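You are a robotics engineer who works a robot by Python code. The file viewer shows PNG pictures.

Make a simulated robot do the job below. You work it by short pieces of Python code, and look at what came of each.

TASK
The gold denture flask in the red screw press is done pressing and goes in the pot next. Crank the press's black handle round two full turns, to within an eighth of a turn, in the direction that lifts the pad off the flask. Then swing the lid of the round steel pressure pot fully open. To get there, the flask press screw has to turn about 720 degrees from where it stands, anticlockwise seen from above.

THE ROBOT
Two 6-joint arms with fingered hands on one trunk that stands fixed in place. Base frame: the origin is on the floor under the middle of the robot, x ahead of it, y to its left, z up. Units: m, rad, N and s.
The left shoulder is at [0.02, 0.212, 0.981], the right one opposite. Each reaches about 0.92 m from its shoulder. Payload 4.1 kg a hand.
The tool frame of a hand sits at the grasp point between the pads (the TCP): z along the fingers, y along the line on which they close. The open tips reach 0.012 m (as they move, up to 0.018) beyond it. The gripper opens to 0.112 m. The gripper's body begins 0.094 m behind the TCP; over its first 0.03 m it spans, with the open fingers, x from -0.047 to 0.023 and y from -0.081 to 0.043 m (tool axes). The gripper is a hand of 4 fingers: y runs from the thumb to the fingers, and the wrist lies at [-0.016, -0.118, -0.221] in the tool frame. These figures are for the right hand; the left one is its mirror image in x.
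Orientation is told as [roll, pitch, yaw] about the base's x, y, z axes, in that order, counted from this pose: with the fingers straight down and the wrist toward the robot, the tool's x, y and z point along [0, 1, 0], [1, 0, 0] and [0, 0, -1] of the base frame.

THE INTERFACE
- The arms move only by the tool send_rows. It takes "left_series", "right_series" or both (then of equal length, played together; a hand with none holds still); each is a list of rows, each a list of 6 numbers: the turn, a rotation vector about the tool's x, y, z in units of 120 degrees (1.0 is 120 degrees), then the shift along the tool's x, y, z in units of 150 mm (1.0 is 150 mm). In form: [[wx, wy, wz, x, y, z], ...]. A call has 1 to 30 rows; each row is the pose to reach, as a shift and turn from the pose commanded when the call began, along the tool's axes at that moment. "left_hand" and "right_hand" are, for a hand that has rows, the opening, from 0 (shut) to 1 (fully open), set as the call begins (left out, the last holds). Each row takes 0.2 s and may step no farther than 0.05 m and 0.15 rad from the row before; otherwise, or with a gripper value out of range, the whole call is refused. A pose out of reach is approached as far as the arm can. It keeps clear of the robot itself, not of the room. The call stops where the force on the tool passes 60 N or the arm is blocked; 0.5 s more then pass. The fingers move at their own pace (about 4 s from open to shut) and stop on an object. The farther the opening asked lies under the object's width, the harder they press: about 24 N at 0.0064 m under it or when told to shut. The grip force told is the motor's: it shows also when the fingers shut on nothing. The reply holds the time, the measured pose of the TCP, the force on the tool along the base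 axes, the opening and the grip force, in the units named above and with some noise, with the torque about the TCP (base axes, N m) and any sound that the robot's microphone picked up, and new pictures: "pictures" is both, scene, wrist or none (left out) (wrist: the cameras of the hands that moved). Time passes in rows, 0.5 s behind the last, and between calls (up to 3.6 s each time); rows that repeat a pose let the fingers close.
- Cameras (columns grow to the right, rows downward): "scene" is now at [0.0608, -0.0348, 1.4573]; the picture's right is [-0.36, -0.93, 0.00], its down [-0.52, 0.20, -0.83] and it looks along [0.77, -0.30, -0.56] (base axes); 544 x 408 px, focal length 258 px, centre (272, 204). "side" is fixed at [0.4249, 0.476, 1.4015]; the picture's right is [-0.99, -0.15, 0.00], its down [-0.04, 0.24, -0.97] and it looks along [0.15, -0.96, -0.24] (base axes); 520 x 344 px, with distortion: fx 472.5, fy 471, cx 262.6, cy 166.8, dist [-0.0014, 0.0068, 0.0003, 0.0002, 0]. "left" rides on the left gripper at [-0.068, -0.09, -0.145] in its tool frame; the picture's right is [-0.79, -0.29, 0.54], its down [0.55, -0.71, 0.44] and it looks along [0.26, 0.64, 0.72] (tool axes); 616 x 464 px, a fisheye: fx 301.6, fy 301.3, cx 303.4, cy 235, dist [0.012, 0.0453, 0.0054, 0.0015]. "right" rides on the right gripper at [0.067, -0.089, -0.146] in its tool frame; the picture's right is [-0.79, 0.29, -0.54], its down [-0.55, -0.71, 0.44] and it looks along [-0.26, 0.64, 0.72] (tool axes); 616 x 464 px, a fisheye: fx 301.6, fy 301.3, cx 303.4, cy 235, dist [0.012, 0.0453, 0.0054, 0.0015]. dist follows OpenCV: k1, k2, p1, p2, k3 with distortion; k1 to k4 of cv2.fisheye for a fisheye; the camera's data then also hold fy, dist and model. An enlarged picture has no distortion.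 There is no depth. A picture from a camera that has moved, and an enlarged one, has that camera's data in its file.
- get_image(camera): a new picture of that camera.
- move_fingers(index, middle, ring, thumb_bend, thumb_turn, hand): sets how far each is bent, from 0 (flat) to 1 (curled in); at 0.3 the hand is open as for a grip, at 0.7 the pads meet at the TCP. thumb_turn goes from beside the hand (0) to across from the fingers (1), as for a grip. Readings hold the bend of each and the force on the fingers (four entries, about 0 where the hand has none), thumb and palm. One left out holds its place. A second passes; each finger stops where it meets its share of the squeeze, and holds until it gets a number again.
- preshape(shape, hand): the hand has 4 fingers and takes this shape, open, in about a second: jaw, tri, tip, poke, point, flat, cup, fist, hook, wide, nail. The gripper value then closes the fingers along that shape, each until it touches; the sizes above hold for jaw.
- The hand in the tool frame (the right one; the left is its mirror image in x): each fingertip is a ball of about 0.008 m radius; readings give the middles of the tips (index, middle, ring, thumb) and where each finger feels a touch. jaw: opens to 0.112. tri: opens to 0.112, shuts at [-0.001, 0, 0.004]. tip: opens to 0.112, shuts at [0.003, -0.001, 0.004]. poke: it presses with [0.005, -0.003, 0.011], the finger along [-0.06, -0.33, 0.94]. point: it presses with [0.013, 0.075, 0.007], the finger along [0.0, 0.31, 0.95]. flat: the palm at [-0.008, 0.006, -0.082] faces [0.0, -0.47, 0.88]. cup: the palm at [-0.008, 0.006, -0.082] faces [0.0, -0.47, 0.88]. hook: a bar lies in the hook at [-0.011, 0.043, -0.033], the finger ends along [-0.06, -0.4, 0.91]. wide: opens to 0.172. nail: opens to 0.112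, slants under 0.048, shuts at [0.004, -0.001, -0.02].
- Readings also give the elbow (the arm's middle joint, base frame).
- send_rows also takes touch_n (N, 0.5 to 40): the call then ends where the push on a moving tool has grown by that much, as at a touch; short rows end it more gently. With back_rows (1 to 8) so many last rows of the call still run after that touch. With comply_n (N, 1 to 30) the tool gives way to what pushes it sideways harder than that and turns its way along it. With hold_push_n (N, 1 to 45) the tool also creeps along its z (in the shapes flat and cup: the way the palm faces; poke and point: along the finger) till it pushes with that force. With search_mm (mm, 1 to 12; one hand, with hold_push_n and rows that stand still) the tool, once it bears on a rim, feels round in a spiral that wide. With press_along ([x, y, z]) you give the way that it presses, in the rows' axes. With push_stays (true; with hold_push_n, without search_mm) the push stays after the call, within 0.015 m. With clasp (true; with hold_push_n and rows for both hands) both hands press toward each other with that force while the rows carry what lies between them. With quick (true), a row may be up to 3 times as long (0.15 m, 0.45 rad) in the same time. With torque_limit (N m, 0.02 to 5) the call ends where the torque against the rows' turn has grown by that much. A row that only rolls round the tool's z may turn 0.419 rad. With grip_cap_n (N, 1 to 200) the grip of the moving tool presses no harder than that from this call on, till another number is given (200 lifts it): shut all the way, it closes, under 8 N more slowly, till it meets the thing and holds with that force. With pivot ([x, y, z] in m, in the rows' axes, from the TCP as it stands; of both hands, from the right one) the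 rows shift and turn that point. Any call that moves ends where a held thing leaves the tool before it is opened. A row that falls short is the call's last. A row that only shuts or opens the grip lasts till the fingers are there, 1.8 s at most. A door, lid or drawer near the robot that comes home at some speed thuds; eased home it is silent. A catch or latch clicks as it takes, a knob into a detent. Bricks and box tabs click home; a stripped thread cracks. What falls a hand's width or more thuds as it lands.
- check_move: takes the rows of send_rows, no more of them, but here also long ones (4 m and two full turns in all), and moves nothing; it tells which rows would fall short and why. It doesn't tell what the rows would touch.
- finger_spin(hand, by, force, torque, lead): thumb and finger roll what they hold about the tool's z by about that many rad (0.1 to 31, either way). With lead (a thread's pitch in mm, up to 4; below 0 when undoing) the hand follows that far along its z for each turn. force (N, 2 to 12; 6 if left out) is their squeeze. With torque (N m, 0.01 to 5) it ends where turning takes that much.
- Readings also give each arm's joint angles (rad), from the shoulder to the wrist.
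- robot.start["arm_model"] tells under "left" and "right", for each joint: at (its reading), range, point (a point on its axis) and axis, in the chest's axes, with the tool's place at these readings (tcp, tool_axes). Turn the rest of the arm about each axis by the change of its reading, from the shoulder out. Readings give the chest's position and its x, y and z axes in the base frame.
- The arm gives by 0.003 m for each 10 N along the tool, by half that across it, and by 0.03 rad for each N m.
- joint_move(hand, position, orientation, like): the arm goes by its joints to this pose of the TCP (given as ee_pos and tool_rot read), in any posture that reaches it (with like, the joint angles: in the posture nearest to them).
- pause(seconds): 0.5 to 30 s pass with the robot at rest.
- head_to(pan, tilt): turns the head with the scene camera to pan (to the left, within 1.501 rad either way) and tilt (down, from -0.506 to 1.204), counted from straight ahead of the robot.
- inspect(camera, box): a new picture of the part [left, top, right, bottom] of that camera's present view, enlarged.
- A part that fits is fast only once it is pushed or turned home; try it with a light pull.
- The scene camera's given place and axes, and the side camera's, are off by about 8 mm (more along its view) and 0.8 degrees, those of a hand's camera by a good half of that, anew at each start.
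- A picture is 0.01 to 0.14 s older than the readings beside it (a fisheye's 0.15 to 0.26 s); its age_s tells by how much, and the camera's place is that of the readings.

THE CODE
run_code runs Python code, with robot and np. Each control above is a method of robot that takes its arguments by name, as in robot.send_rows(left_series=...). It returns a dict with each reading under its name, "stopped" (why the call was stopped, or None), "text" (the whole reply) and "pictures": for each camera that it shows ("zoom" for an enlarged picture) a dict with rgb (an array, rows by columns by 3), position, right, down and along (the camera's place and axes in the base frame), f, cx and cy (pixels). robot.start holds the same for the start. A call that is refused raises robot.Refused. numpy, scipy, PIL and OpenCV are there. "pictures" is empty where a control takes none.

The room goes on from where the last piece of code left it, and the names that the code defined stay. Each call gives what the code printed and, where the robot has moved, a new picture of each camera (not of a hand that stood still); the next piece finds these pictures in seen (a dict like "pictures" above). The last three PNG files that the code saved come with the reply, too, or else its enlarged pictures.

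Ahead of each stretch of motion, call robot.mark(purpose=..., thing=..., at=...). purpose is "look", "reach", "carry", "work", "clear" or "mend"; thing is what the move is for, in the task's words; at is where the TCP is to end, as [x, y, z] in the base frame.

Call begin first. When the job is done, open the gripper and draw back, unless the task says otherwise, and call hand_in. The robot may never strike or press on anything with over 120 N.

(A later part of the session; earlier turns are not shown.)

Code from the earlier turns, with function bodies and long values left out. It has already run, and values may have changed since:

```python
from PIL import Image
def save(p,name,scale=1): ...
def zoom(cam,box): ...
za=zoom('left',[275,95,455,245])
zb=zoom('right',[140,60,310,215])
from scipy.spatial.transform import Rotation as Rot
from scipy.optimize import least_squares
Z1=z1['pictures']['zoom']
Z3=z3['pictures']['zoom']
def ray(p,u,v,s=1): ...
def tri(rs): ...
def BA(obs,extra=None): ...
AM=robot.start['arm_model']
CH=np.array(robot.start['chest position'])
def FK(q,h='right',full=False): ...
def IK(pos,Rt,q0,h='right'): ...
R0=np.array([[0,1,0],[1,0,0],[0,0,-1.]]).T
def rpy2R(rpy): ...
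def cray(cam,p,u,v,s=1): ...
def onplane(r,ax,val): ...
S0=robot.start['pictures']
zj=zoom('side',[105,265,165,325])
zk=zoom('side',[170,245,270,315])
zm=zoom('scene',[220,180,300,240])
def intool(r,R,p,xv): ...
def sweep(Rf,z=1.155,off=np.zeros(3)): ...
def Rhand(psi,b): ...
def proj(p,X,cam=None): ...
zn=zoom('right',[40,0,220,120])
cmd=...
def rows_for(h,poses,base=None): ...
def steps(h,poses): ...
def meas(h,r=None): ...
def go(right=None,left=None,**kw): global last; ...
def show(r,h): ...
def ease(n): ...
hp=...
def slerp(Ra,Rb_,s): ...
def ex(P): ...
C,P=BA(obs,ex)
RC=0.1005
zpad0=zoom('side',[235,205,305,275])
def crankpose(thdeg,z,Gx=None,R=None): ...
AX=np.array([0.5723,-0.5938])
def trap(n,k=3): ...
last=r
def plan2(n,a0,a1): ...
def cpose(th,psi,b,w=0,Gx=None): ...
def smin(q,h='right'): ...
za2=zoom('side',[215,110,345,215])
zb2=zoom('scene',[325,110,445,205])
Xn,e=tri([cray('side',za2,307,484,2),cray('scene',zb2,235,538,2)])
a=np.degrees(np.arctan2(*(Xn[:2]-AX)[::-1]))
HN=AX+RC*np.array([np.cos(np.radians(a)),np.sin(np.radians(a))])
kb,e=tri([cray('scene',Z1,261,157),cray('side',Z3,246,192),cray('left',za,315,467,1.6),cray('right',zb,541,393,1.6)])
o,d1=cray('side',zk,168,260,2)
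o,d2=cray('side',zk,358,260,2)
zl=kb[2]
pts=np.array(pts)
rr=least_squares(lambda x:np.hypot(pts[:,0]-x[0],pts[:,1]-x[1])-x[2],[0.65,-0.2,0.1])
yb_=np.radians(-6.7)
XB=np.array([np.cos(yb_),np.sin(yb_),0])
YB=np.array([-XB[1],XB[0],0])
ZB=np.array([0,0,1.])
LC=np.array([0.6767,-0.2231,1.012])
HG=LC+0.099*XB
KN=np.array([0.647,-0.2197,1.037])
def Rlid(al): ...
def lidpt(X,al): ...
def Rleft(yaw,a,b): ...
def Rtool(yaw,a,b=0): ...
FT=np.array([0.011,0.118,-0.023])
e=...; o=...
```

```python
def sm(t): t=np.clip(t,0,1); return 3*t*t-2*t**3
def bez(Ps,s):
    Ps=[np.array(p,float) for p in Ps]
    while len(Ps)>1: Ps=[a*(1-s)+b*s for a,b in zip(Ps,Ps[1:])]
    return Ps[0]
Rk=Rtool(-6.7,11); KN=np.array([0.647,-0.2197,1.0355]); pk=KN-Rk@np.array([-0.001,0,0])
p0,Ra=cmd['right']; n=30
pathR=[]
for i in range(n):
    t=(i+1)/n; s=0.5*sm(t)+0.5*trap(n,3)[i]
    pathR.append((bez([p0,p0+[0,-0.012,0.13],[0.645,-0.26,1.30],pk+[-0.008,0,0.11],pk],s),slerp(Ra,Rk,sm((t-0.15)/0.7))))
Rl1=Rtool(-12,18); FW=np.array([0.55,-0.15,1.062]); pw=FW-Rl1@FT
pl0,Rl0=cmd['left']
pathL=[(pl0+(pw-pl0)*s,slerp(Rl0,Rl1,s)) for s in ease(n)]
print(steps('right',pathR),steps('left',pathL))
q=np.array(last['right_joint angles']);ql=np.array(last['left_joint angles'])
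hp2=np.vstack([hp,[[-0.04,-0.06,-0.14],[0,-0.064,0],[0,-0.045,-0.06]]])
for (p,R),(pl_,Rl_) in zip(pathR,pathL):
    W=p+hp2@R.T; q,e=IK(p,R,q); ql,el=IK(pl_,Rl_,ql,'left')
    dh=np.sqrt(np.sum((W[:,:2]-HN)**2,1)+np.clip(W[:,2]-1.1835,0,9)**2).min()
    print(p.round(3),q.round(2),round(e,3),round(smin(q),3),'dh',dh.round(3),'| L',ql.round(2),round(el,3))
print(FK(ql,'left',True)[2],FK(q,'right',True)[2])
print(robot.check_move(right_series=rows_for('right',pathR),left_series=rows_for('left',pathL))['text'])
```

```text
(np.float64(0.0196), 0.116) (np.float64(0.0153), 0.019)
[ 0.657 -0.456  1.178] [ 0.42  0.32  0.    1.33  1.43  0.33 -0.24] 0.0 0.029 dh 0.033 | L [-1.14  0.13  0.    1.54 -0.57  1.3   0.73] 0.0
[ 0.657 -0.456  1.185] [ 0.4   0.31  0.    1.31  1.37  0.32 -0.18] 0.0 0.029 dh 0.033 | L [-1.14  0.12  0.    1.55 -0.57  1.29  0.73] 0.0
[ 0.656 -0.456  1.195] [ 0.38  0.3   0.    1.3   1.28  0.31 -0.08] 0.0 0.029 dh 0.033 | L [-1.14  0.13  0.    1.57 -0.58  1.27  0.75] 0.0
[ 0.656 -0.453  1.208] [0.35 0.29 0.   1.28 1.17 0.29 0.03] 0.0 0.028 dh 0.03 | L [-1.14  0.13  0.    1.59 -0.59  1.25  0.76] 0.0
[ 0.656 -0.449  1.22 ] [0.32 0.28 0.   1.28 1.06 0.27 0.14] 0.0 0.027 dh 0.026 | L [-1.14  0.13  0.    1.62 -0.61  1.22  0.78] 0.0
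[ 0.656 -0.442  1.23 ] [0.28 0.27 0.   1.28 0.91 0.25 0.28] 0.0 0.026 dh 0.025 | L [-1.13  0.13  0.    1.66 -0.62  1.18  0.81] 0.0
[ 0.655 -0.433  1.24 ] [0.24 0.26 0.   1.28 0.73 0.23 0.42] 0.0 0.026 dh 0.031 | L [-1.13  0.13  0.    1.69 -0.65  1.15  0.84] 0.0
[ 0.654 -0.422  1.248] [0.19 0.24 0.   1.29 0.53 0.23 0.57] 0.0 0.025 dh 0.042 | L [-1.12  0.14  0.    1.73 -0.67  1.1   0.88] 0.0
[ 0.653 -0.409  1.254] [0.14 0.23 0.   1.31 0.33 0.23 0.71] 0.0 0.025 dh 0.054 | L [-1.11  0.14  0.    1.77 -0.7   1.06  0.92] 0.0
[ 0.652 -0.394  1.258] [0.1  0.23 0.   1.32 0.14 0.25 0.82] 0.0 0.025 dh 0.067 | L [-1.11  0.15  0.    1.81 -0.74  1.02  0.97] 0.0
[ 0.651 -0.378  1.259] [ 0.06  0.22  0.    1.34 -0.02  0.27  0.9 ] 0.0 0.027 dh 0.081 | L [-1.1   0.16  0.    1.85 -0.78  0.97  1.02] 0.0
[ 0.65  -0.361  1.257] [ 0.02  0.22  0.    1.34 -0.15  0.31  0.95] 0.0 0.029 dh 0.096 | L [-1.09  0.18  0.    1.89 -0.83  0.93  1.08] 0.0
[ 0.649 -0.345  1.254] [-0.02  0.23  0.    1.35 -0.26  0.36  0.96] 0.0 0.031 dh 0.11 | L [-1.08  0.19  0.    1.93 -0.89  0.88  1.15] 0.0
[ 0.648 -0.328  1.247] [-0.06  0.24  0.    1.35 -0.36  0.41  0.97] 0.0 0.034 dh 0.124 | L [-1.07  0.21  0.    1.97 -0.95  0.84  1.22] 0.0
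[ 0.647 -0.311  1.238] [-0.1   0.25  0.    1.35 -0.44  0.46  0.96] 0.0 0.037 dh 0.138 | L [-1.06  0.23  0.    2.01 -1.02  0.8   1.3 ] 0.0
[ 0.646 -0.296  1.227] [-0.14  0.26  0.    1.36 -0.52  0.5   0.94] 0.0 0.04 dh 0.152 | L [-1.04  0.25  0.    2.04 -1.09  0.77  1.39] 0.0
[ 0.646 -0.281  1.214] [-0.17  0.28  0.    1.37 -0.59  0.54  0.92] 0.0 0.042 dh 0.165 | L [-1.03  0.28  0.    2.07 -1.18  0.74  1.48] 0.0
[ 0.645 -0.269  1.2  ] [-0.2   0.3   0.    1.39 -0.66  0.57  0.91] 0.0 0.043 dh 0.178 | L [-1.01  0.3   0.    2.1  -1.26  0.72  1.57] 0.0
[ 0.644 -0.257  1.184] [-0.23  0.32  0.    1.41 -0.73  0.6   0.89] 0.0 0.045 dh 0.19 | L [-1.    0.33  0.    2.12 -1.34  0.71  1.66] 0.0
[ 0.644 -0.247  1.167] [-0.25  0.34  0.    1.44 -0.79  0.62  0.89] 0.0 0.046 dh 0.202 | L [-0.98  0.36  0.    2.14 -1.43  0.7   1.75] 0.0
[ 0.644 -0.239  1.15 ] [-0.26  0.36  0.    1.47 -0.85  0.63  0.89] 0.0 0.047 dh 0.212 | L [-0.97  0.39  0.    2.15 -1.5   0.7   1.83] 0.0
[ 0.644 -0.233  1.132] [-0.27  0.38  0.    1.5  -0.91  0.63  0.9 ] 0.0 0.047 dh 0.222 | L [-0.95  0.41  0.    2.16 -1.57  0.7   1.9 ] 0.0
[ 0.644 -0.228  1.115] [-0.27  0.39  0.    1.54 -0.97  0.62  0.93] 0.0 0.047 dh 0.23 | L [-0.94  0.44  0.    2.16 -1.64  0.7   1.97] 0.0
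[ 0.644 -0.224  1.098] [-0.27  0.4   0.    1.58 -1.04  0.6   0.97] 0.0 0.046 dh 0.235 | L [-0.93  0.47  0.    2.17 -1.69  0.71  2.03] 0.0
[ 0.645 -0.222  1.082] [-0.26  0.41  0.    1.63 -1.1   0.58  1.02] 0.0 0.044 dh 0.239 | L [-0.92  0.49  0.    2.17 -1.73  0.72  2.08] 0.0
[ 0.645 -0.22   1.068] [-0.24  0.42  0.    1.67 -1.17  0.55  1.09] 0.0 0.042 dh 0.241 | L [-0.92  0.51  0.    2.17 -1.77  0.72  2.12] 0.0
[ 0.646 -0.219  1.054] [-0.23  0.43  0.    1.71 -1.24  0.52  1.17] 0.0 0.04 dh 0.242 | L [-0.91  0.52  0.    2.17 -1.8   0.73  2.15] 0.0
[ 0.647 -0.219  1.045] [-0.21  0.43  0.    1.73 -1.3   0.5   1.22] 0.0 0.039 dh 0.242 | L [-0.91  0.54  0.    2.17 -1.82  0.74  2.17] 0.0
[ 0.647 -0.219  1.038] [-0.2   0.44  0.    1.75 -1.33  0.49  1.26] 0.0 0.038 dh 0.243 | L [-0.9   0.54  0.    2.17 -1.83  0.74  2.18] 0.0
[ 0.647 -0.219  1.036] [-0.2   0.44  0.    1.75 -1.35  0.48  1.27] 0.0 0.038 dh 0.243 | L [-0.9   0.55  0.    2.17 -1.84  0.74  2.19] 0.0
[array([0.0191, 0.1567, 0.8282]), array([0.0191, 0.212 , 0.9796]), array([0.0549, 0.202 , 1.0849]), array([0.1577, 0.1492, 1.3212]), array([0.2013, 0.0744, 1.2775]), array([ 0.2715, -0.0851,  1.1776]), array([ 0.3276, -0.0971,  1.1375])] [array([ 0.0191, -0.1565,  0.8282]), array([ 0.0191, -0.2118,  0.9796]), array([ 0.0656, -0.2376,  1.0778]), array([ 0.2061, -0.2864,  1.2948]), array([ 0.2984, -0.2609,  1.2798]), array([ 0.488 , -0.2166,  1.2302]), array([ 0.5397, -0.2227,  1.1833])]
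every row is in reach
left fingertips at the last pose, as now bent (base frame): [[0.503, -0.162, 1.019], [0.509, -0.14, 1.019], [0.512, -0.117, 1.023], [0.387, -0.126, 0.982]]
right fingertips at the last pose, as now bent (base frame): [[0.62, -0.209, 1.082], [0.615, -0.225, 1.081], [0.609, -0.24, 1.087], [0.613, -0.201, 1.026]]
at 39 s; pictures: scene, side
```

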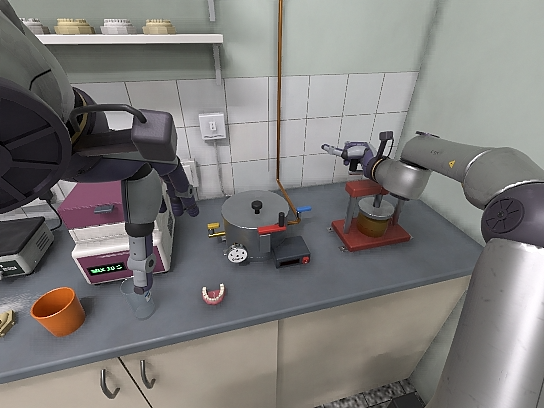

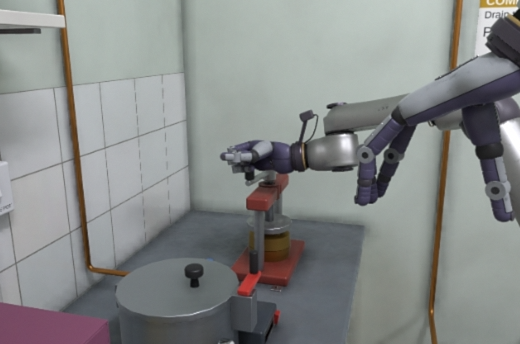

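```python
def caps(q,h):
    m=AM[h]; R=np.eye(3); t=np.zeros(3); pts=[];axs=[]
    for i in range(7):
        p=np.array(m['point'][i]); a=np.array(m['axis'][i]); pts.append(R@p+t+CH); axs.append(R@a)
        if np.linalg.norm(a)<0.5: continue
        Ri=Rot.from_rotvec(a/np.linalg.norm(a)*(q[i]-m['at'][i])).as_matrix(); t=R@(p-Ri@p)+t; R=R@Ri
    p,Rt=FK(q,h); sx=1 if h=='right' else -1
    fe=pts[4]+axs[4]*np.dot(pts[5]-pts[4],axs[4])
    T=lambda v:p+Rt@(np.array(v)*[sx,1,1])
    return {'upper':(pts[1],pts[3],0.06),'fore':(pts[4],fe,0.045),'wr':(fe,pts[5],0.05),'w2':(pts[5],T([-0.016,-0.05,-0.13]),0.04),'cam':(T([0.067,-0.089,-0.146]),T([0.075,-0.108,-0.168]),0.022),'palm':(T([-0.016,-0.05,-0.13]),T([-0.013,0.03,-0.085]),0.036),
      'fing':(T([-0.013,0.03,-0.085]),T([-0.011,0.118,-0.023] if h=='left' else [0,0.02,0]),0.03),'thumb':(T([0.007,-0.031,-0.1]),T([0.048,0.056,-0.047] if h=='left' else [0,-0.04,0]),0.014)}
def armdist(qr,ql):
    A=caps(qr,'right');B=caps(ql,'left');s=np.linspace(0,1,12)[:,None];best=(9,)
    for k,(a,b,r_) in A.items():
        for k2,(c,d,r2) in B.items():
            D=np.linalg.norm((a+(b-a)*s)[:,None]-(c+(d-c)*s)[None],axis=2).min()-r_-r2
            if D<best[0]: best=(round(D,3),k,k2)
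    return best
print(armdist(q,ql)); print(caps(q,'right')); print(caps(ql,'left'))
q2,e=IK(lidpt(pk,26),Rlid(11)@Rk,q); ql2,e2=IK(np.array([0.64,-0.17,1.06])-Rl1@FT,Rl1,ql,'left'); print(q2,e,ql2,e2,armdist(q2,ql2))
qa=np.array(last['right_joint angles']);qb=np.array(last['left_joint angles']);o=[]
for (p,R),(pl_,Rl_) in zip(pathR,pathL):
    qa,e=IK(p,R,qa); qb,el=IK(pl_,Rl_,qb,'left'); o.append(armdist(qa,qb)[0])
print(np.array(o))
```

```text
(np.float64(0.028), 'wr', 'palm')
{'upper': (array([ 0.0191, -0.2118,  0.9796]), array([ 0.2061, -0.2864,  1.2948]), 0.06), 'fore': (array([ 0.2984, -0.2609,  1.2798]), array([ 0.4504, -0.1937,  1.1858]), 0.045), 'wr': (array([ 0.4504, -0.1937,  1.1858]), array([ 0.488 , -0.2166,  1.2302]), 0.05), 'w2': (array([ 0.488 , -0.2166,  1.2302]), array([ 0.5719, -0.226 ,  1.1536]), 0.04), 'cam': (array([ 0.5405, -0.1387,  1.1618]), array([ 0.5187, -0.1281,  1.1798]), 0.022), 'palm': (array([ 0.5719, -0.226 ,  1.1536]), array([ 0.6587, -0.2332,  1.1247]), 0.036), 'fing': (array([ 0.6587, -0.2332,  1.1247]), array([ 0.6666, -0.221 ,  1.0393]), 0.03), 'thumb': (array([ 0.5988, -0.206 ,  1.1277]), array([ 0.6081, -0.2141,  1.0279]), 0.014)}
{'upper': (array([0.0191, 0.212 , 0.9796]), array([0.1577, 0.1492, 1.3212]), 0.06), 'fore': (array([0.2013, 0.0744, 1.2775]), array([ 0.2504, -0.0437,  1.1358]), 0.045), 'wr': (array([ 0.2504, -0.0437,  1.1358]), array([ 0.2715, -0.0851,  1.1776]), 0.05), 'w2': (array([ 0.2715, -0.0851,  1.1776]), array([ 0.3624, -0.105 ,  1.1118]), 0.04), 'cam': (array([ 0.304 , -0.1775,  1.115 ]), array([ 0.278 , -0.1801,  1.1301]), 0.022), 'palm': (array([ 0.3624, -0.105 ,  1.1118]), array([ 0.4498, -0.1267,  1.0938]), 0.036), 'fing': (array([ 0.4498, -0.1267,  1.0938]), array([ 0.55 , -0.15 ,  1.062]), 0.03), 'thumb':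 (array([ 0.3844, -0.1332,  1.0892]), array([ 0.4728, -0.1939,  1.0657]), 0.014)}
[-0.2808  0.6489  0.      1.0381 -0.6366  0.9751  0.515 ] 5.830872015939984e-09 [-0.7897  0.7019  0.      1.876  -1.7953  0.6562  2.0034] 2.229291718924946e-11 (np.float64(0.012), 'thumb', 'fing')
[0.291 0.288 0.281 0.273 0.263 0.252 0.24  0.228 0.216 0.204 0.192 0.18  0.168 0.156 0.145 0.133 0.123 0.114 0.105 0.098 0.091 0.079 0.069 0.06  0.053 0.046
 0.038 0.033 0.029 0.028]
at 39 s; pictures: none, as the robot has not moved
```

```python
robot.mark(purpose='clear',thing="the press's black handle",at=[float(v) for v in cmd['right'][0]])
r=robot.preshape(shape='tri',hand='right'); last=r; show(r,'right')
zb3=zoom('scene',[310,110,430,205]); save(zb3,'b.png',2)
```

```text
time_s: 39.6
right_ee_pos: [0.6559, -0.455, 1.1769]
right_tool_rot: [1.462, 0.081, -0.978]
right_contact_force: [0.6, 0.2, 0.1]
right_torque: [0.02, 0.0, -0.02]
right_gripper_width: 0.1019
right_grip_force: 0.0
right_shape: tri
right_bend: [0.35, 0.37, 0.95, 0.33, 0.97]
right_finger forces: [0.0, 0.1, 0.0, 0.0, 0.1, 0.1]
right_fingertips: [[0.011, 0.055, 0.0056], [-0.0113, 0.0548, 0.0048], [-0.0261, -0.0234, -0.0485], [0.0016, -0.0636, 0.0018]]
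right_joint angles: [0.426, 0.314, 0.0, 1.346, 1.489, 0.333, -0.302]
right_elbow: [0.1568, -0.3884, 1.2826]
stops so far: 1, the hardest at 67 N
at 40 s; pictures: scene, right, side, b.png
```

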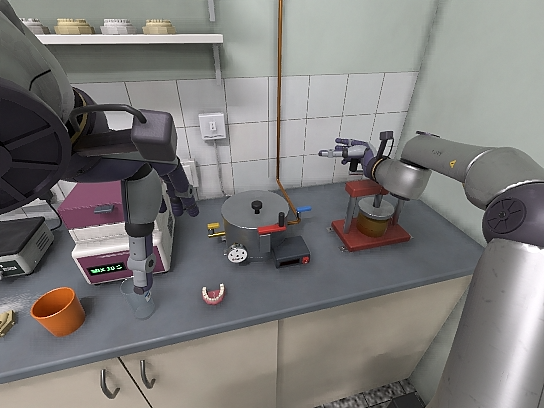

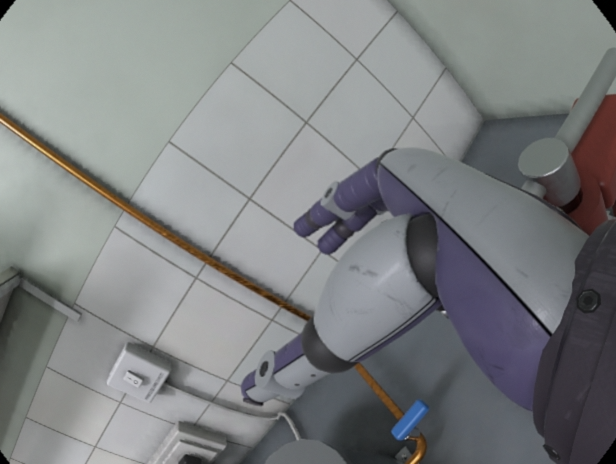

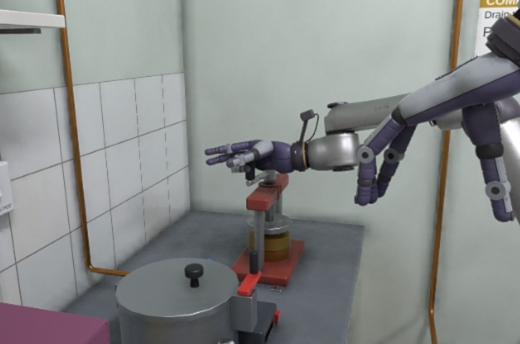

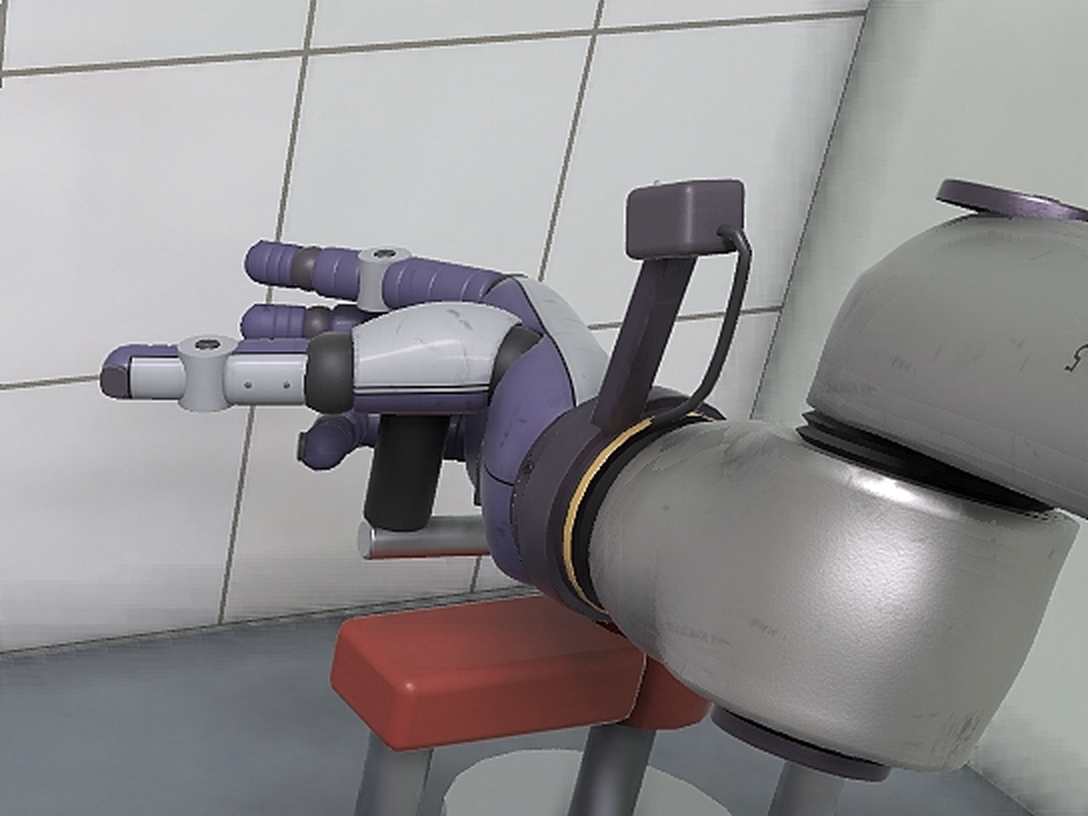

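```python
p0,Ra=cmd['right']; n=30; pathR=[]
for i in range(n):
    t=(i+1)/n; up=np.array([0.004,0.001,0.075]); d=pk-p0-up
    pathR.append((p0+up*sm(t/0.27)+d*np.array([sm((t-0.17)/0.68)]*2+[sm((t-0.35)/0.65)]),slerp(Ra,Rk,sm((t-0.2)/0.66))))
FW=np.array([0.54,-0.125,1.062]); pw=FW-Rl1@FT
pathL=[(pl0+(pw-pl0)*s,slerp(Rl0,Rl1,s)) for s in ease(n)]
qa=np.array(last['right_joint angles']);qb=np.array(last['left_joint angles']);o=[]
for (p,R),(pl_,Rl_) in zip(pathR,pathL):
    W=p+hp2@R.T; qp=qa; qa,e=IK(p,R,qa); qb,el=IK(pl_,Rl_,qb,'left')
    o.append([armdist(qa,qb)[0],smin(qa),e,np.abs(qa-qp).max(),np.sqrt(np.sum((W[:,:2]-HN)**2,1)+np.clip(W[:,2]-1.1835,0,9)**2).min()])
o=np.array(o); print(o.min(0),o.max(0),steps('right',pathR))
ck=robot.check_move(right_series=rows_for('right',pathR),left_series=rows_for('left',pathL))['text']; print(ck)
assert ck.startswith('every row') and o[:,0].min()>0.025 and o[:,1].min()>0.015 and o[:,4].min()>0.02
robot.mark(purpose='reach',thing="the lid of the pressure pot",at=[float(v) for v in pk])
r=robot.preshape(shape='flat',hand='left')
r=go(right=pathR,left=pathL,right_hand=0.5); print(r['text'])
za3=zoom('side',[130,205,310,335]); save(za3,'a.png',2)
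```

```text
[0.045  0.0279 0.     0.0103 0.0319] [0.291  0.0427 0.     0.1493 0.2425] (np.float64(0.0225), 0.123)
every row is in reach
left fingertips at the last pose, as now bent (base frame): [[0.493, -0.137, 1.019], [0.499, -0.115, 1.019], [0.502, -0.092, 1.023], [0.377, -0.101, 0.982]]
right fingertips at the last pose, as now bent (base frame): [[0.709, -0.215, 1.043], [0.703, -0.236, 1.042], [0.616, -0.241, 1.077], [0.588, -0.21, 1.022]]
time_s: 46.9
left_ee_pos: [0.4358, -0.1143, 1.004]
left_tool_rot: [0.004, -0.315, -0.209]
left_contact_force: [0.3, 0.7, 0.0]
left_torque: [0.04, 0.03, 0.01]
left_gripper_width: 0.0
left_grip_force: 0.1
left_shape: flat
left_bend: [0.0, 0.01, 0.0, 0.7, 0.0]
left_finger forces: [0.0, 0.0, 0.0, 0.0, 0.0, 0.0]
left_fingertips: [[-0.0174, 0.1071, -0.0274], [0.011, 0.1167, -0.0232], [0.039, 0.109, -0.028], [-0.0437, 0.0613, -0.0519]]
left_joint angles: [-0.881, 0.485, 0.0, 2.255, -1.885, 0.745, 2.225]
left_elbow: [0.1537, 0.1692, 1.3276]
right_ee_pos: [0.6484, -0.2185, 1.0358]
right_tool_rot: [-0.002, -0.193, -0.13]
right_contact_force: [0.2, -0.5, -0.2]
right_torque: [-0.02, 0.03, 0.01]
right_gripper_width: 0.0564
right_grip_force: 0.1
right_shape: tri
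right_bend: [0.5, 0.5, 0.93, 0.5, 1.0]
right_finger forces: [0.0, 0.0, 0.0, 0.1, 0.1, 0.1]
right_fingertips: [[0.009, 0.0361, 0.0042], [-0.0113, 0.0356, 0.004], [-0.0259, -0.0216, -0.0452], [-0.0005, -0.0364, 0.0032]]
right_joint angles: [-0.202, 0.442, 0.0, 1.754, -1.367, 0.492, 1.295]
right_elbow: [0.2094, -0.2868, 1.2951]
left joints allow a turn about the tool's z of: [0.873, -1.047]
right joints allow a turn about the tool's z of: [1.396, -0.175]
chest position: [-0.0009, -0.0, 0.9796]
chest axes: [[1.0, 0.0, 0.0], [0.0, 1.0, 0.0001], [0.0, -0.0001, 1.0]]
head pan, tilt: [-0.367, 0.593]
stops so far: 1, the hardest at 67 N
at 47 s; pictures: scene, right, left, side, a.png
```

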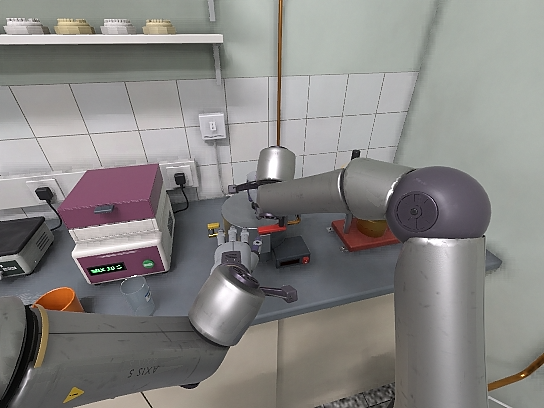

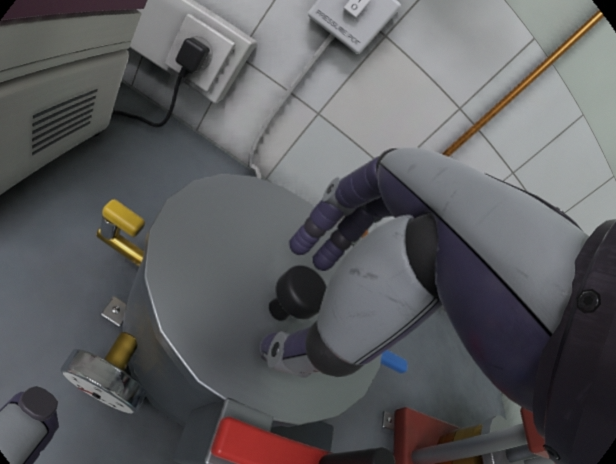

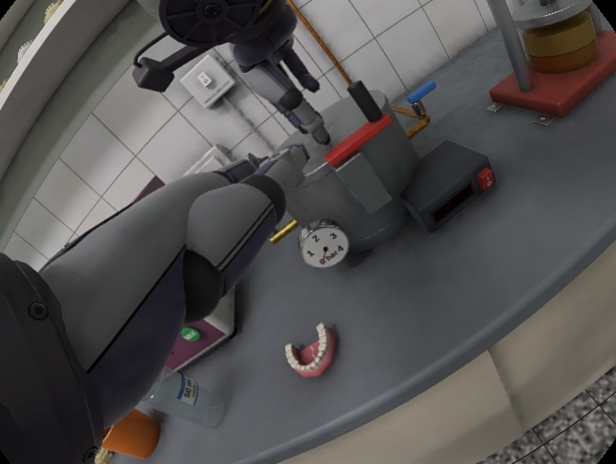

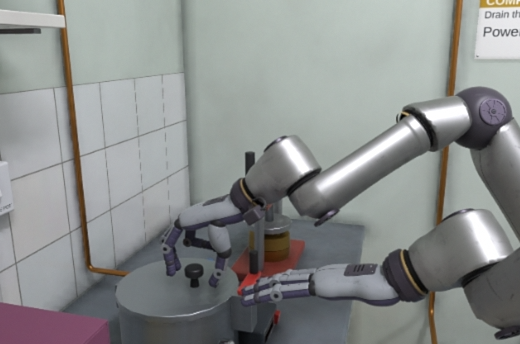

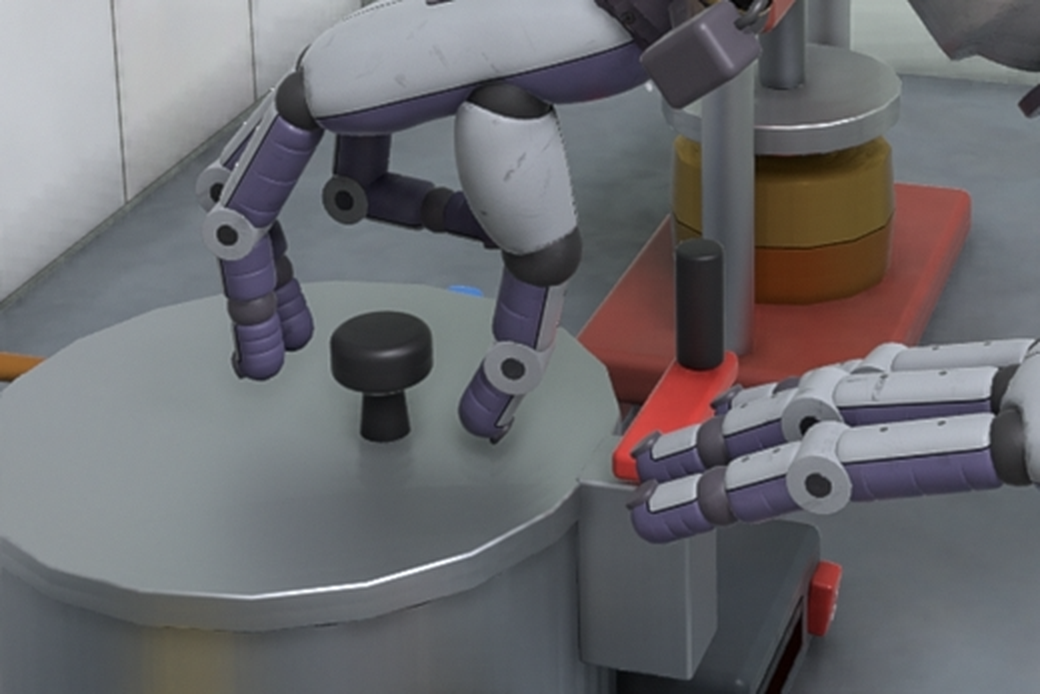

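```python
robot.mark(purpose='reach',thing="the lid of the pressure pot",at=[float(v) for v in pk])
r=go(right=[cmd['right']],right_hand=0.0,grip_cap_n=20); show(r,'right')
ff=r['right_finger forces']
if ff[4]>4 and ff[0]+ff[1]>4:
    path=[(lidpt(pk,26*s),Rlid(12*s)@Rk) for s in trap(12,2)]
    robot.mark(purpose='work',thing="the lid of the pressure pot",at=[float(v) for v in path[-1][0]])
    r=go(right=path,touch_n=25); show(r,'right')
za3=zoom('side',[100,185,310,340]); save(za3,'a.png',2)
```

```text
time_s: 50.0
right_ee_pos: [0.6486, -0.2186, 1.0354]
right_tool_rot: [-0.001, -0.197, -0.127]
right_contact_force: [2.4, 1.2, -0.2]
right_mean force: [0.52, 0.39, 0.08]
right_torque: [-0.03, -0.13, 0.03]
right_gripper_width: 0.0215
right_grip_force: 18.5
right_shape: tri
right_bend: [0.63, 0.63, 1.0, 0.62, 1.0]
right_finger forces: [7.5, 6.1, 0.0, 0.0, 12.8, 0.1]
right_fingertips: [[0.0083, 0.0182, 0.0048], [-0.0111, 0.0177, 0.0039], [-0.027, -0.0248, -0.0631], [0.0016, -0.0197, 0.0036]]
right_touch: [[0.0054, 0.0139, 0.0029], [-0.009, 0.0134, 0.0028], -, [0.0004, -0.0153, -0.0028]]
right_joint angles: [-0.201, 0.44, 0.0, 1.761, -1.382, 0.487, 1.309]
right_elbow: [0.2099, -0.2834, 1.2978]
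right joints allow a turn about the tool's z of: [1.396, -0.175]
stops so far: 1, the hardest at 67 N
time_s: 53.1
right_ee_pos: [0.6739, -0.2218, 1.088]
right_tool_rot: [0.001, 0.019, -0.121]
right_contact_force: [-3.4, 1.2, -10.6]
right_torque: [0.03, 0.0, -0.08]
right_gripper_width: 0.0203
right_grip_force: 20.0
right_shape: tri
right_bend: [0.64, 0.64, 1.0, 0.62, 1.0]
right_finger forces: [10.0, 8.3, 0.0, 0.0, 16.5, 0.0]
right_fingertips: [[0.0071, 0.0165, 0.0034], [-0.0109, 0.0152, 0.0044], [-0.027, -0.0248, -0.0631], [0.0006, -0.0183, 0.0026]]
right_touch: [[0.0054, 0.012, 0.0029], [-0.0087, 0.0118, 0.0029], -, [-0.0008, -0.0131, -0.003]]
right_joint angles: [-0.281, 0.668, 0.0, 1.0, -0.621, 1.009, 0.501]
right_elbow: [0.267, -0.2387, 1.2595]
right joints allow a turn about the tool's z of: [0.698, -0.524]
stops so far: 1, the hardest at 67 N
at 53 s; pictures: scene, right, side, a.png
```

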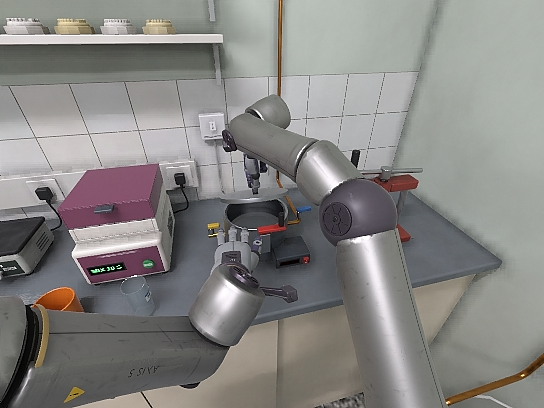

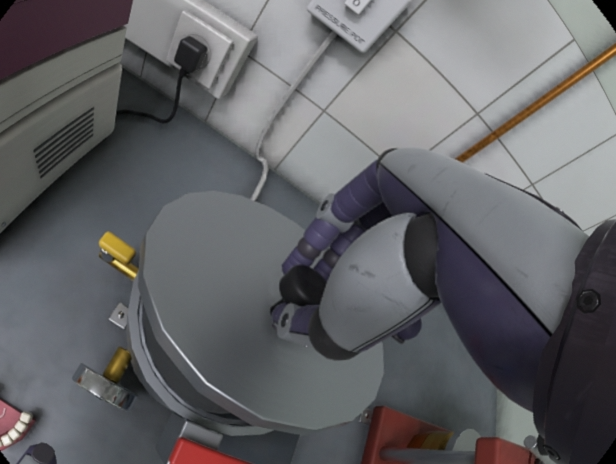

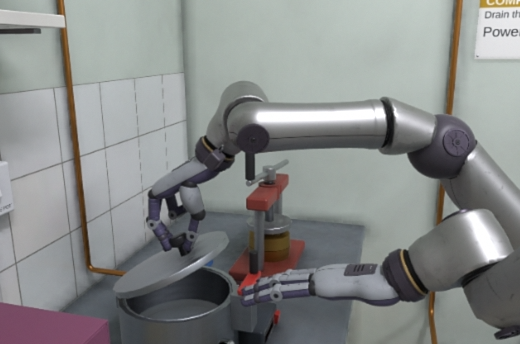

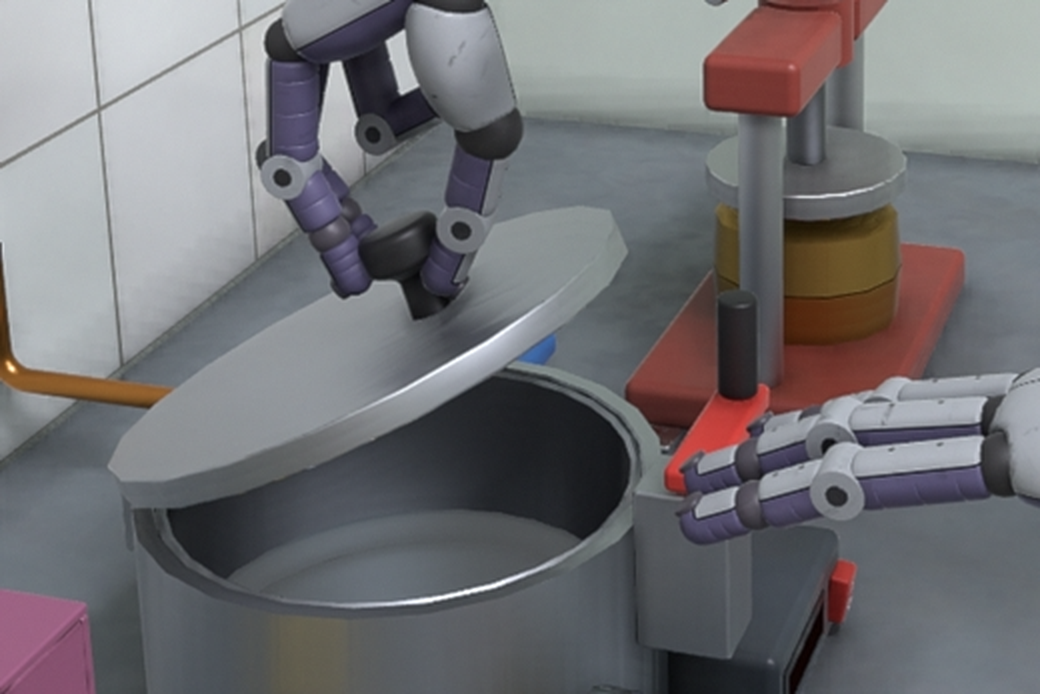

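```python
from PIL import ImageDraw
def rim(al,dz=0,n=60): 
    t=np.linspace(0,2*np.pi,n); return np.array([lidpt(LC+0.103*(np.cos(a)*XB+np.sin(a)*YB)+dz*ZB,al) for a in t])
def overlay(p,cam,sets,name,s=2):
    im=Image.fromarray(p['rgb']); im=im.resize((int(im.width*s),int(im.height*s)),Image.LANCZOS); d=ImageDraw.Draw(im)
    for X,col in sets:
        for u,v in (proj(p,X,cam)+0.5)*s-0.5: d.ellipse([u-2,v-2,u+2,v+2],fill=col)
    im.save(name)
overlay(za3,'side',[(rim(24.5),'red'),(rim(24.5,-0.01),'yellow')],'a.png')
zl3=zoom('left',[220,40,420,240]); overlay(zl3,'left',[(rim(24.5,-0.01),'yellow')],'b.png',1.6)
zs3=zoom('scene',[200,170,310,260]); overlay(zs3,'scene',[(rim(24.5,-0.01),'yellow')],'c.png',2)
```

```text
at 53 s; pictures: a.png, b.png, c.png
```

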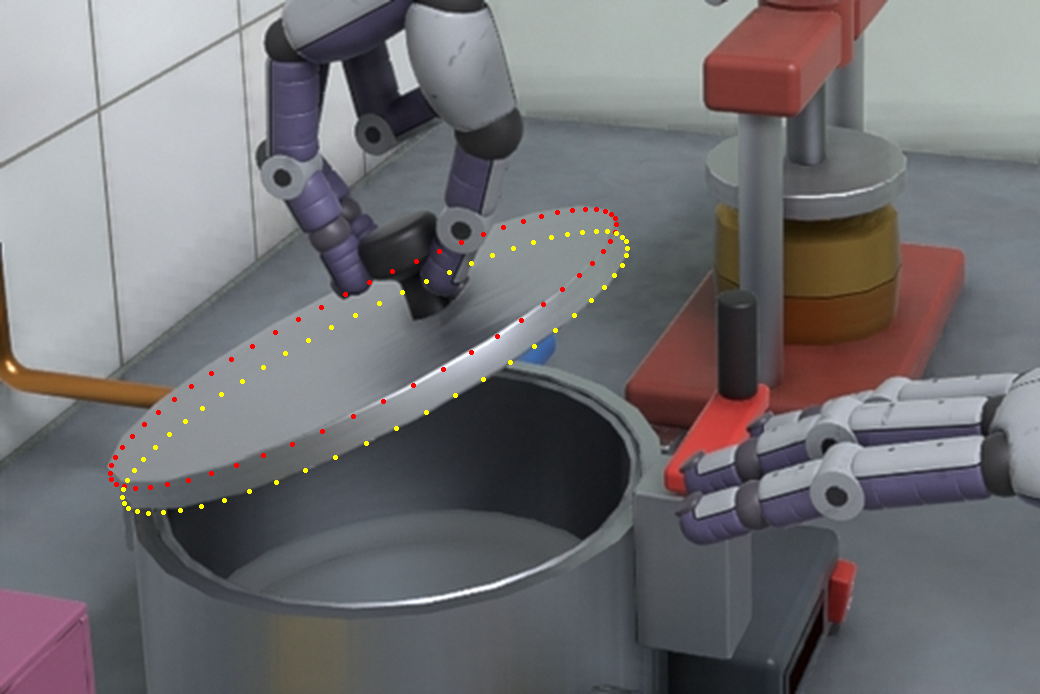

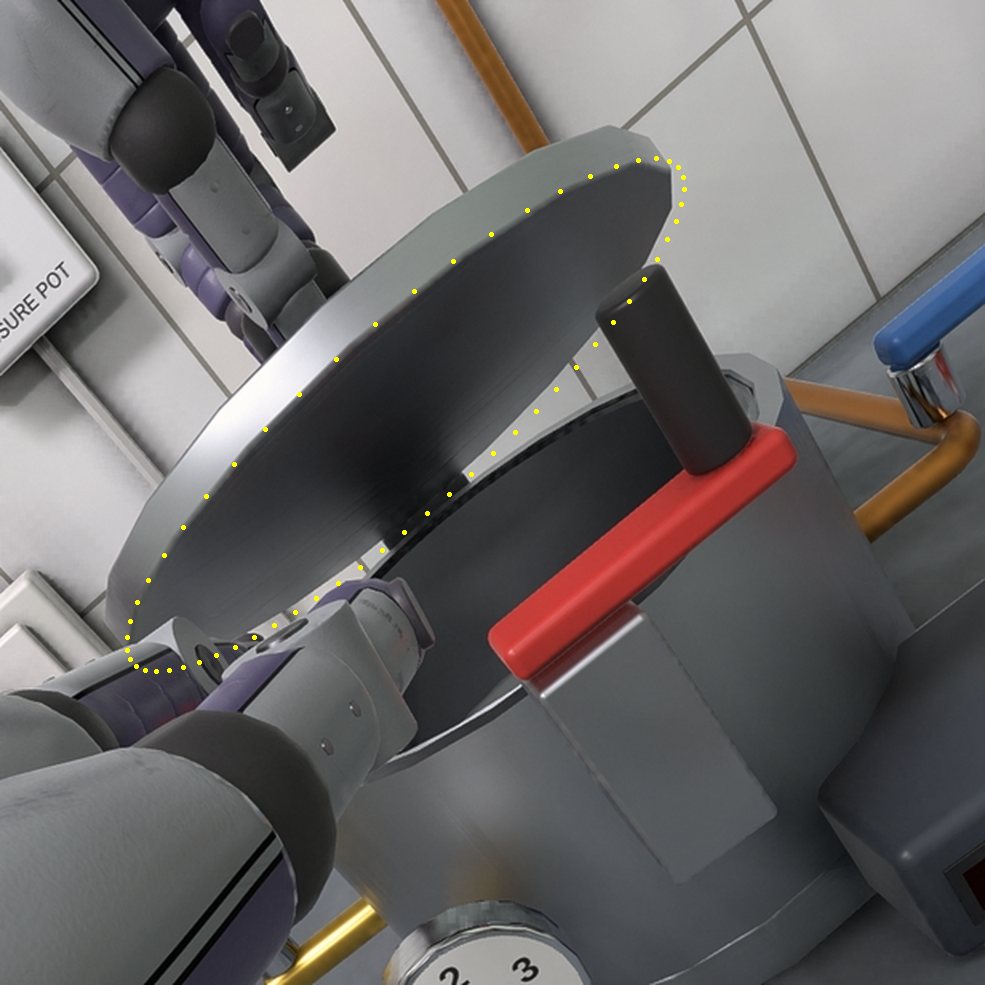

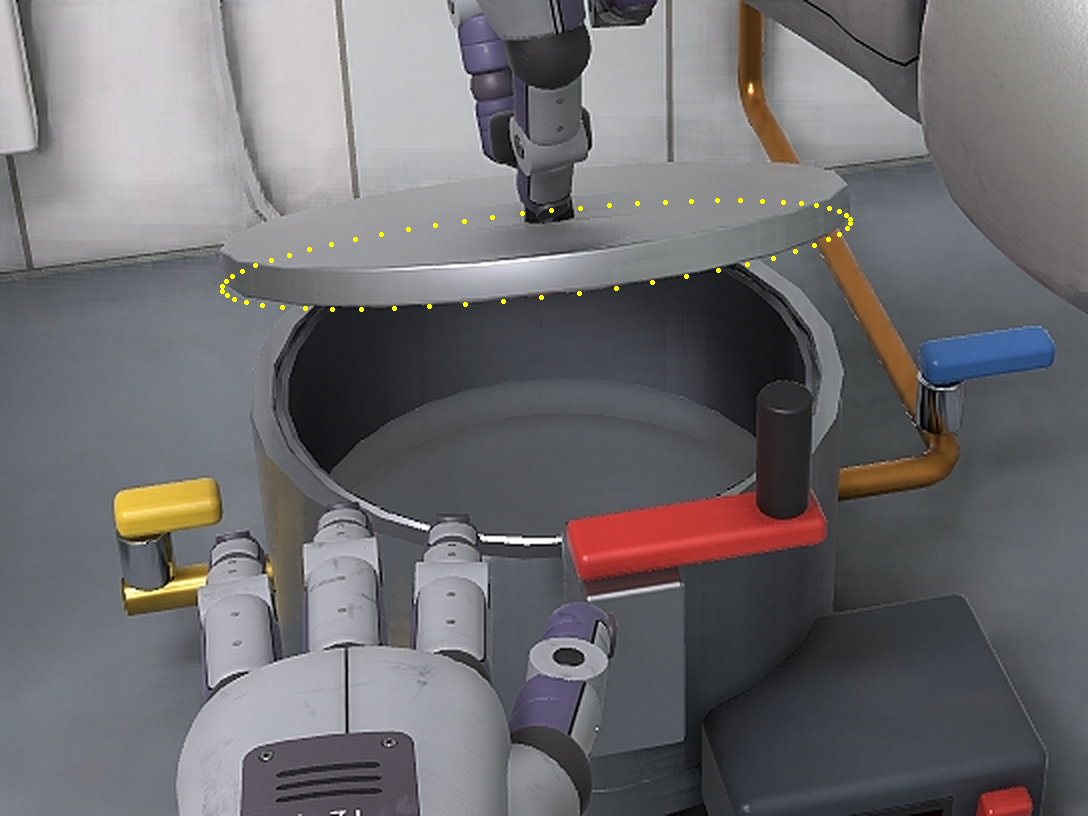

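```python
FT=np.array([0.011,0.1167,-0.0232])
def lpose(al,r_,a_,yaw,lat=0.04):
    R=Rtool(yaw,a_); X=lidpt(LC+(0.099-r_)*XB+lat*YB-0.0195*ZB,al); return X-R@FT,R
pe,_=lpose(25.5,0.155,18,-12); print(pe+Rl1@FT)
p0=cmd['left'][0]
path=[(bez([p0,p0+[0.05,-0.035,-0.01],pe+[-0.004,0.001,-0.02],pe],s),Rl1) for s in ease(12)]
qb=np.array(last['left_joint angles']);qa=np.array(last['right_joint angles'])
for p,R in path:
    qb,e=IK(p,R,qb,'left'); th=[p+R@np.array(v) for v in([-0.0437,0.0613,-0.0519],[-0.043,0.04,-0.064])]
    tip=Rlid(-24.5)@(p+R@FT-HG)
    print((p+R@FT).round(3),armdist(qa,qb),round(e,4),'latch',min(np.linalg.norm(t[:2]-P['latch_top'][:2]) for t in th).round(3),'gap',round(-tip[2]-0.005-0.009,4))
ck=robot.check_move(left_series=rows_for('left',path))['text']; assert ck.startswith('every row'),ck
robot.mark(purpose='reach',thing="the lid of the pressure pot",at=[float(v) for v in pe])
r=go(left=path); print(r['text'])
za3=zoom('side',[100,185,310,340]); save(za3,'a.png',2)
```

```text
[ 0.6345 -0.1779  1.0606]
[ 0.542 -0.127  1.061] (np.float64(0.032), 'upper', 'cam') 0.0 latch 0.12 gap 0.038
[ 0.55  -0.132  1.06 ] (np.float64(0.035), 'upper', 'cam') 0.0 latch 0.111 gap 0.0359
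[ 0.561 -0.14   1.057] (np.float64(0.04), 'upper', 'cam') 0.0 latch 0.097 gap 0.0329
[ 0.575 -0.148  1.054] (np.float64(0.047), 'upper', 'cam') 0.0 latch 0.082 gap 0.0293
[ 0.59  -0.157  1.052] (np.float64(0.036), 'thumb', 'fing') 0.0 latch 0.067 gap 0.0252
[ 0.604 -0.164  1.05 ] (np.float64(0.026), 'thumb', 'fing') 0.0 latch 0.055 gap 0.0208
[ 0.616 -0.17   1.05 ] (np.float64(0.018), 'thumb', 'fing') 0.0 latch 0.046 gap 0.0161
[ 0.624 -0.174  1.051] (np.float64(0.012), 'thumb', 'fing') 0.0 latch 0.041 gap 0.0112
[ 0.63  -0.176  1.053] (np.float64(0.008), 'thumb', 'fing') 0.0 latch 0.039 gap 0.0063
[ 0.633 -0.177  1.057] (np.float64(0.005), 'thumb', 'fing') 0.0 latch 0.039 gap 0.002
[ 0.634 -0.178  1.059] (np.float64(0.003), 'thumb', 'fing') 0.0 latch 0.039 gap -0.001
[ 0.635 -0.178  1.061] (np.float64(0.003), 'thumb', 'fing') 0.0 latch 0.039 gap -0.0022
time_s: 55.9
left_ee_pos: [0.532, -0.1666, 1.0029]
left_tool_rot: [0.003, -0.315, -0.207]
left_contact_force: [0.3, 0.2, 0.3]
left_torque: [-0.01, 0.0, 0.0]
left_gripper_width: 0.0
left_grip_force: 0.1
left_shape: flat
left_bend: [0.0, 0.01, 0.0, 0.7, 0.0]
left_finger forces: [0.0, 0.0, 0.0, 0.0, 0.1, 0.0]
left_fingertips: [[-0.0174, 0.1071, -0.0274], [0.0106, 0.1165, -0.0214], [0.039, 0.109, -0.028], [-0.0437, 0.0613, -0.0519]]
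left_joint angles: [-0.808, 0.712, 0.0, 1.868, -1.778, 0.67, 2.002]
left_elbow: [0.2055, 0.1137, 1.2893]
right_ee_pos: [0.6745, -0.2216, 1.0875]
right_tool_rot: [-0.001, 0.018, -0.123]
right_contact_force: [-1.5, 1.6, -8.1]
right_torque: [0.03, 0.06, -0.04]
right_gripper_width: 0.0203
right_grip_force: 20.3
right_shape: tri
right_bend: [0.64, 0.64, 1.0, 0.62, 1.0]
right_finger forces: [9.6, 8.8, 0.0, 0.0, 16.4, 0.1]
right_fingertips: [[0.0071, 0.0165, 0.0034], [-0.0109, 0.0152, 0.0044], [-0.027, -0.0248, -0.0631], [0.0006, -0.0183, 0.0026]]
right_touch: [[0.0056, 0.0126, 0.0032], [-0.0095, 0.0119, 0.0031], -, [-0.0003, -0.013, -0.0024]]
right_joint angles: [-0.281, 0.668, 0.0, 0.997, -0.623, 1.011, 0.503]
right_elbow: [0.2688, -0.2373, 1.256]
left joints allow a turn about the tool's z of: [0.698, -1.571]
chest position: [-0.0008, 0.0001, 0.9796]
chest axes: [[1.0, 0.0, -0.0001], [0.0, 1.0, 0.0], [0.0001, 0.0, 1.0]]
head pan, tilt: [-0.367, 0.593]
stops so far: 1, the hardest at 67 N
at 56 s; pictures: scene, left, side, a.png
```

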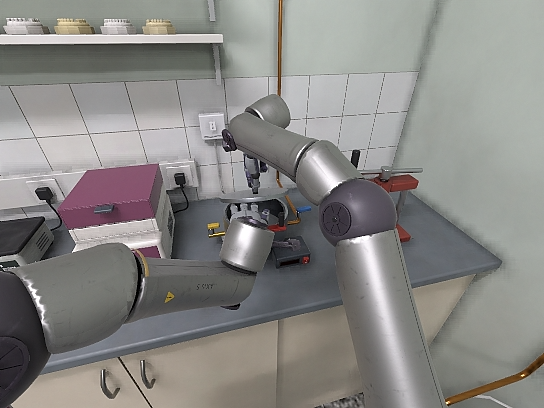

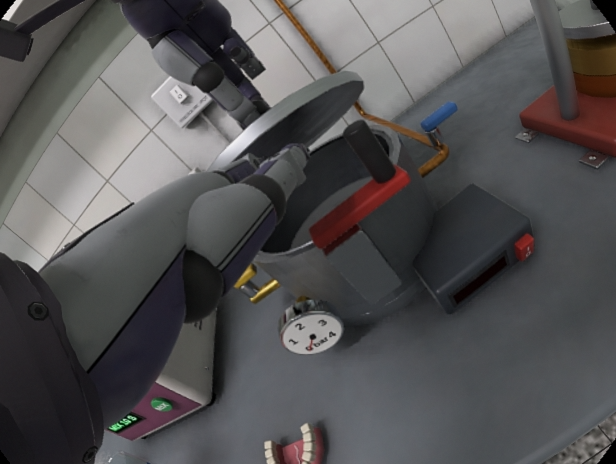

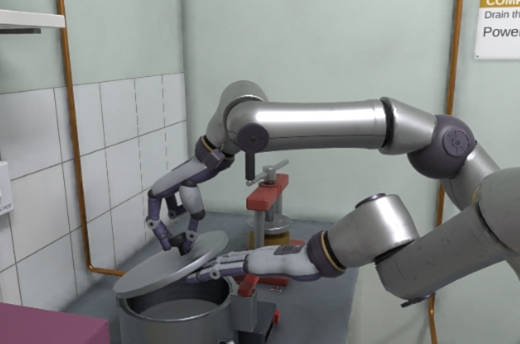

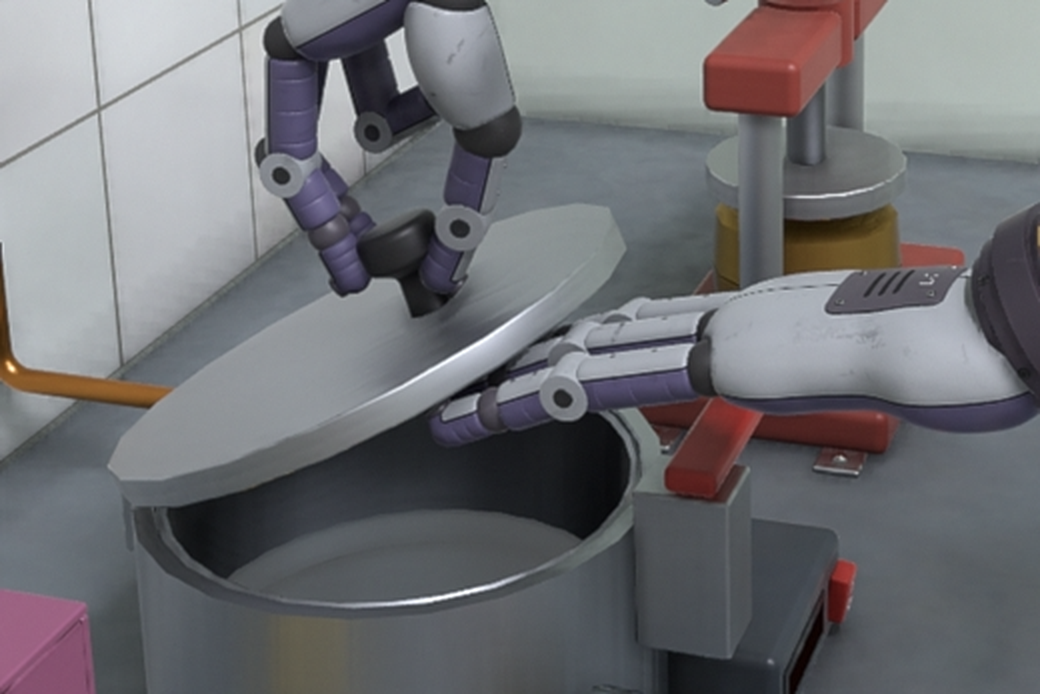

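```python
path=[lpose(25.5+3.5*s,0.155,18,-12) for s in ease(3)]
robot.mark(purpose='work',thing="the lid of the pressure pot",at=[float(v) for v in path[-1][0]])
r=go(left=path)
for k in ['left_contact_force','left_finger forces','left_fingertips','right_contact_force','right_finger forces']: print(k,r[k])
if r['right_contact_force'][2]>-5:
    robot.mark(purpose='clear',thing="the lid of the pressure pot",at=[float(v) for v in cmd['right'][0]])
    r=go(right=[cmd['right']],right_hand=0.42); print(r['text'])
za3=zoom('side',[100,185,310,340]); save(za3,'a.png',2)
```

```text
left_contact_force [-3.6, 0.5, -3.3]
left_finger forces [0.1, 3.9, 0.8, 0.0, 0.0, 0.0]
left_fingertips [[-0.0174, 0.1071, -0.0274], [0.0108, 0.1162, -0.0204], [0.0392, 0.1081, -0.0267], [-0.0437, 0.0613, -0.0519]]
right_contact_force [1.8, 1.2, -5.6]
right_finger forces [10.7, 10.0, 0.0, 0.0, 16.4, 0.0]
at 57 s; pictures: scene, left, side, a.png
```

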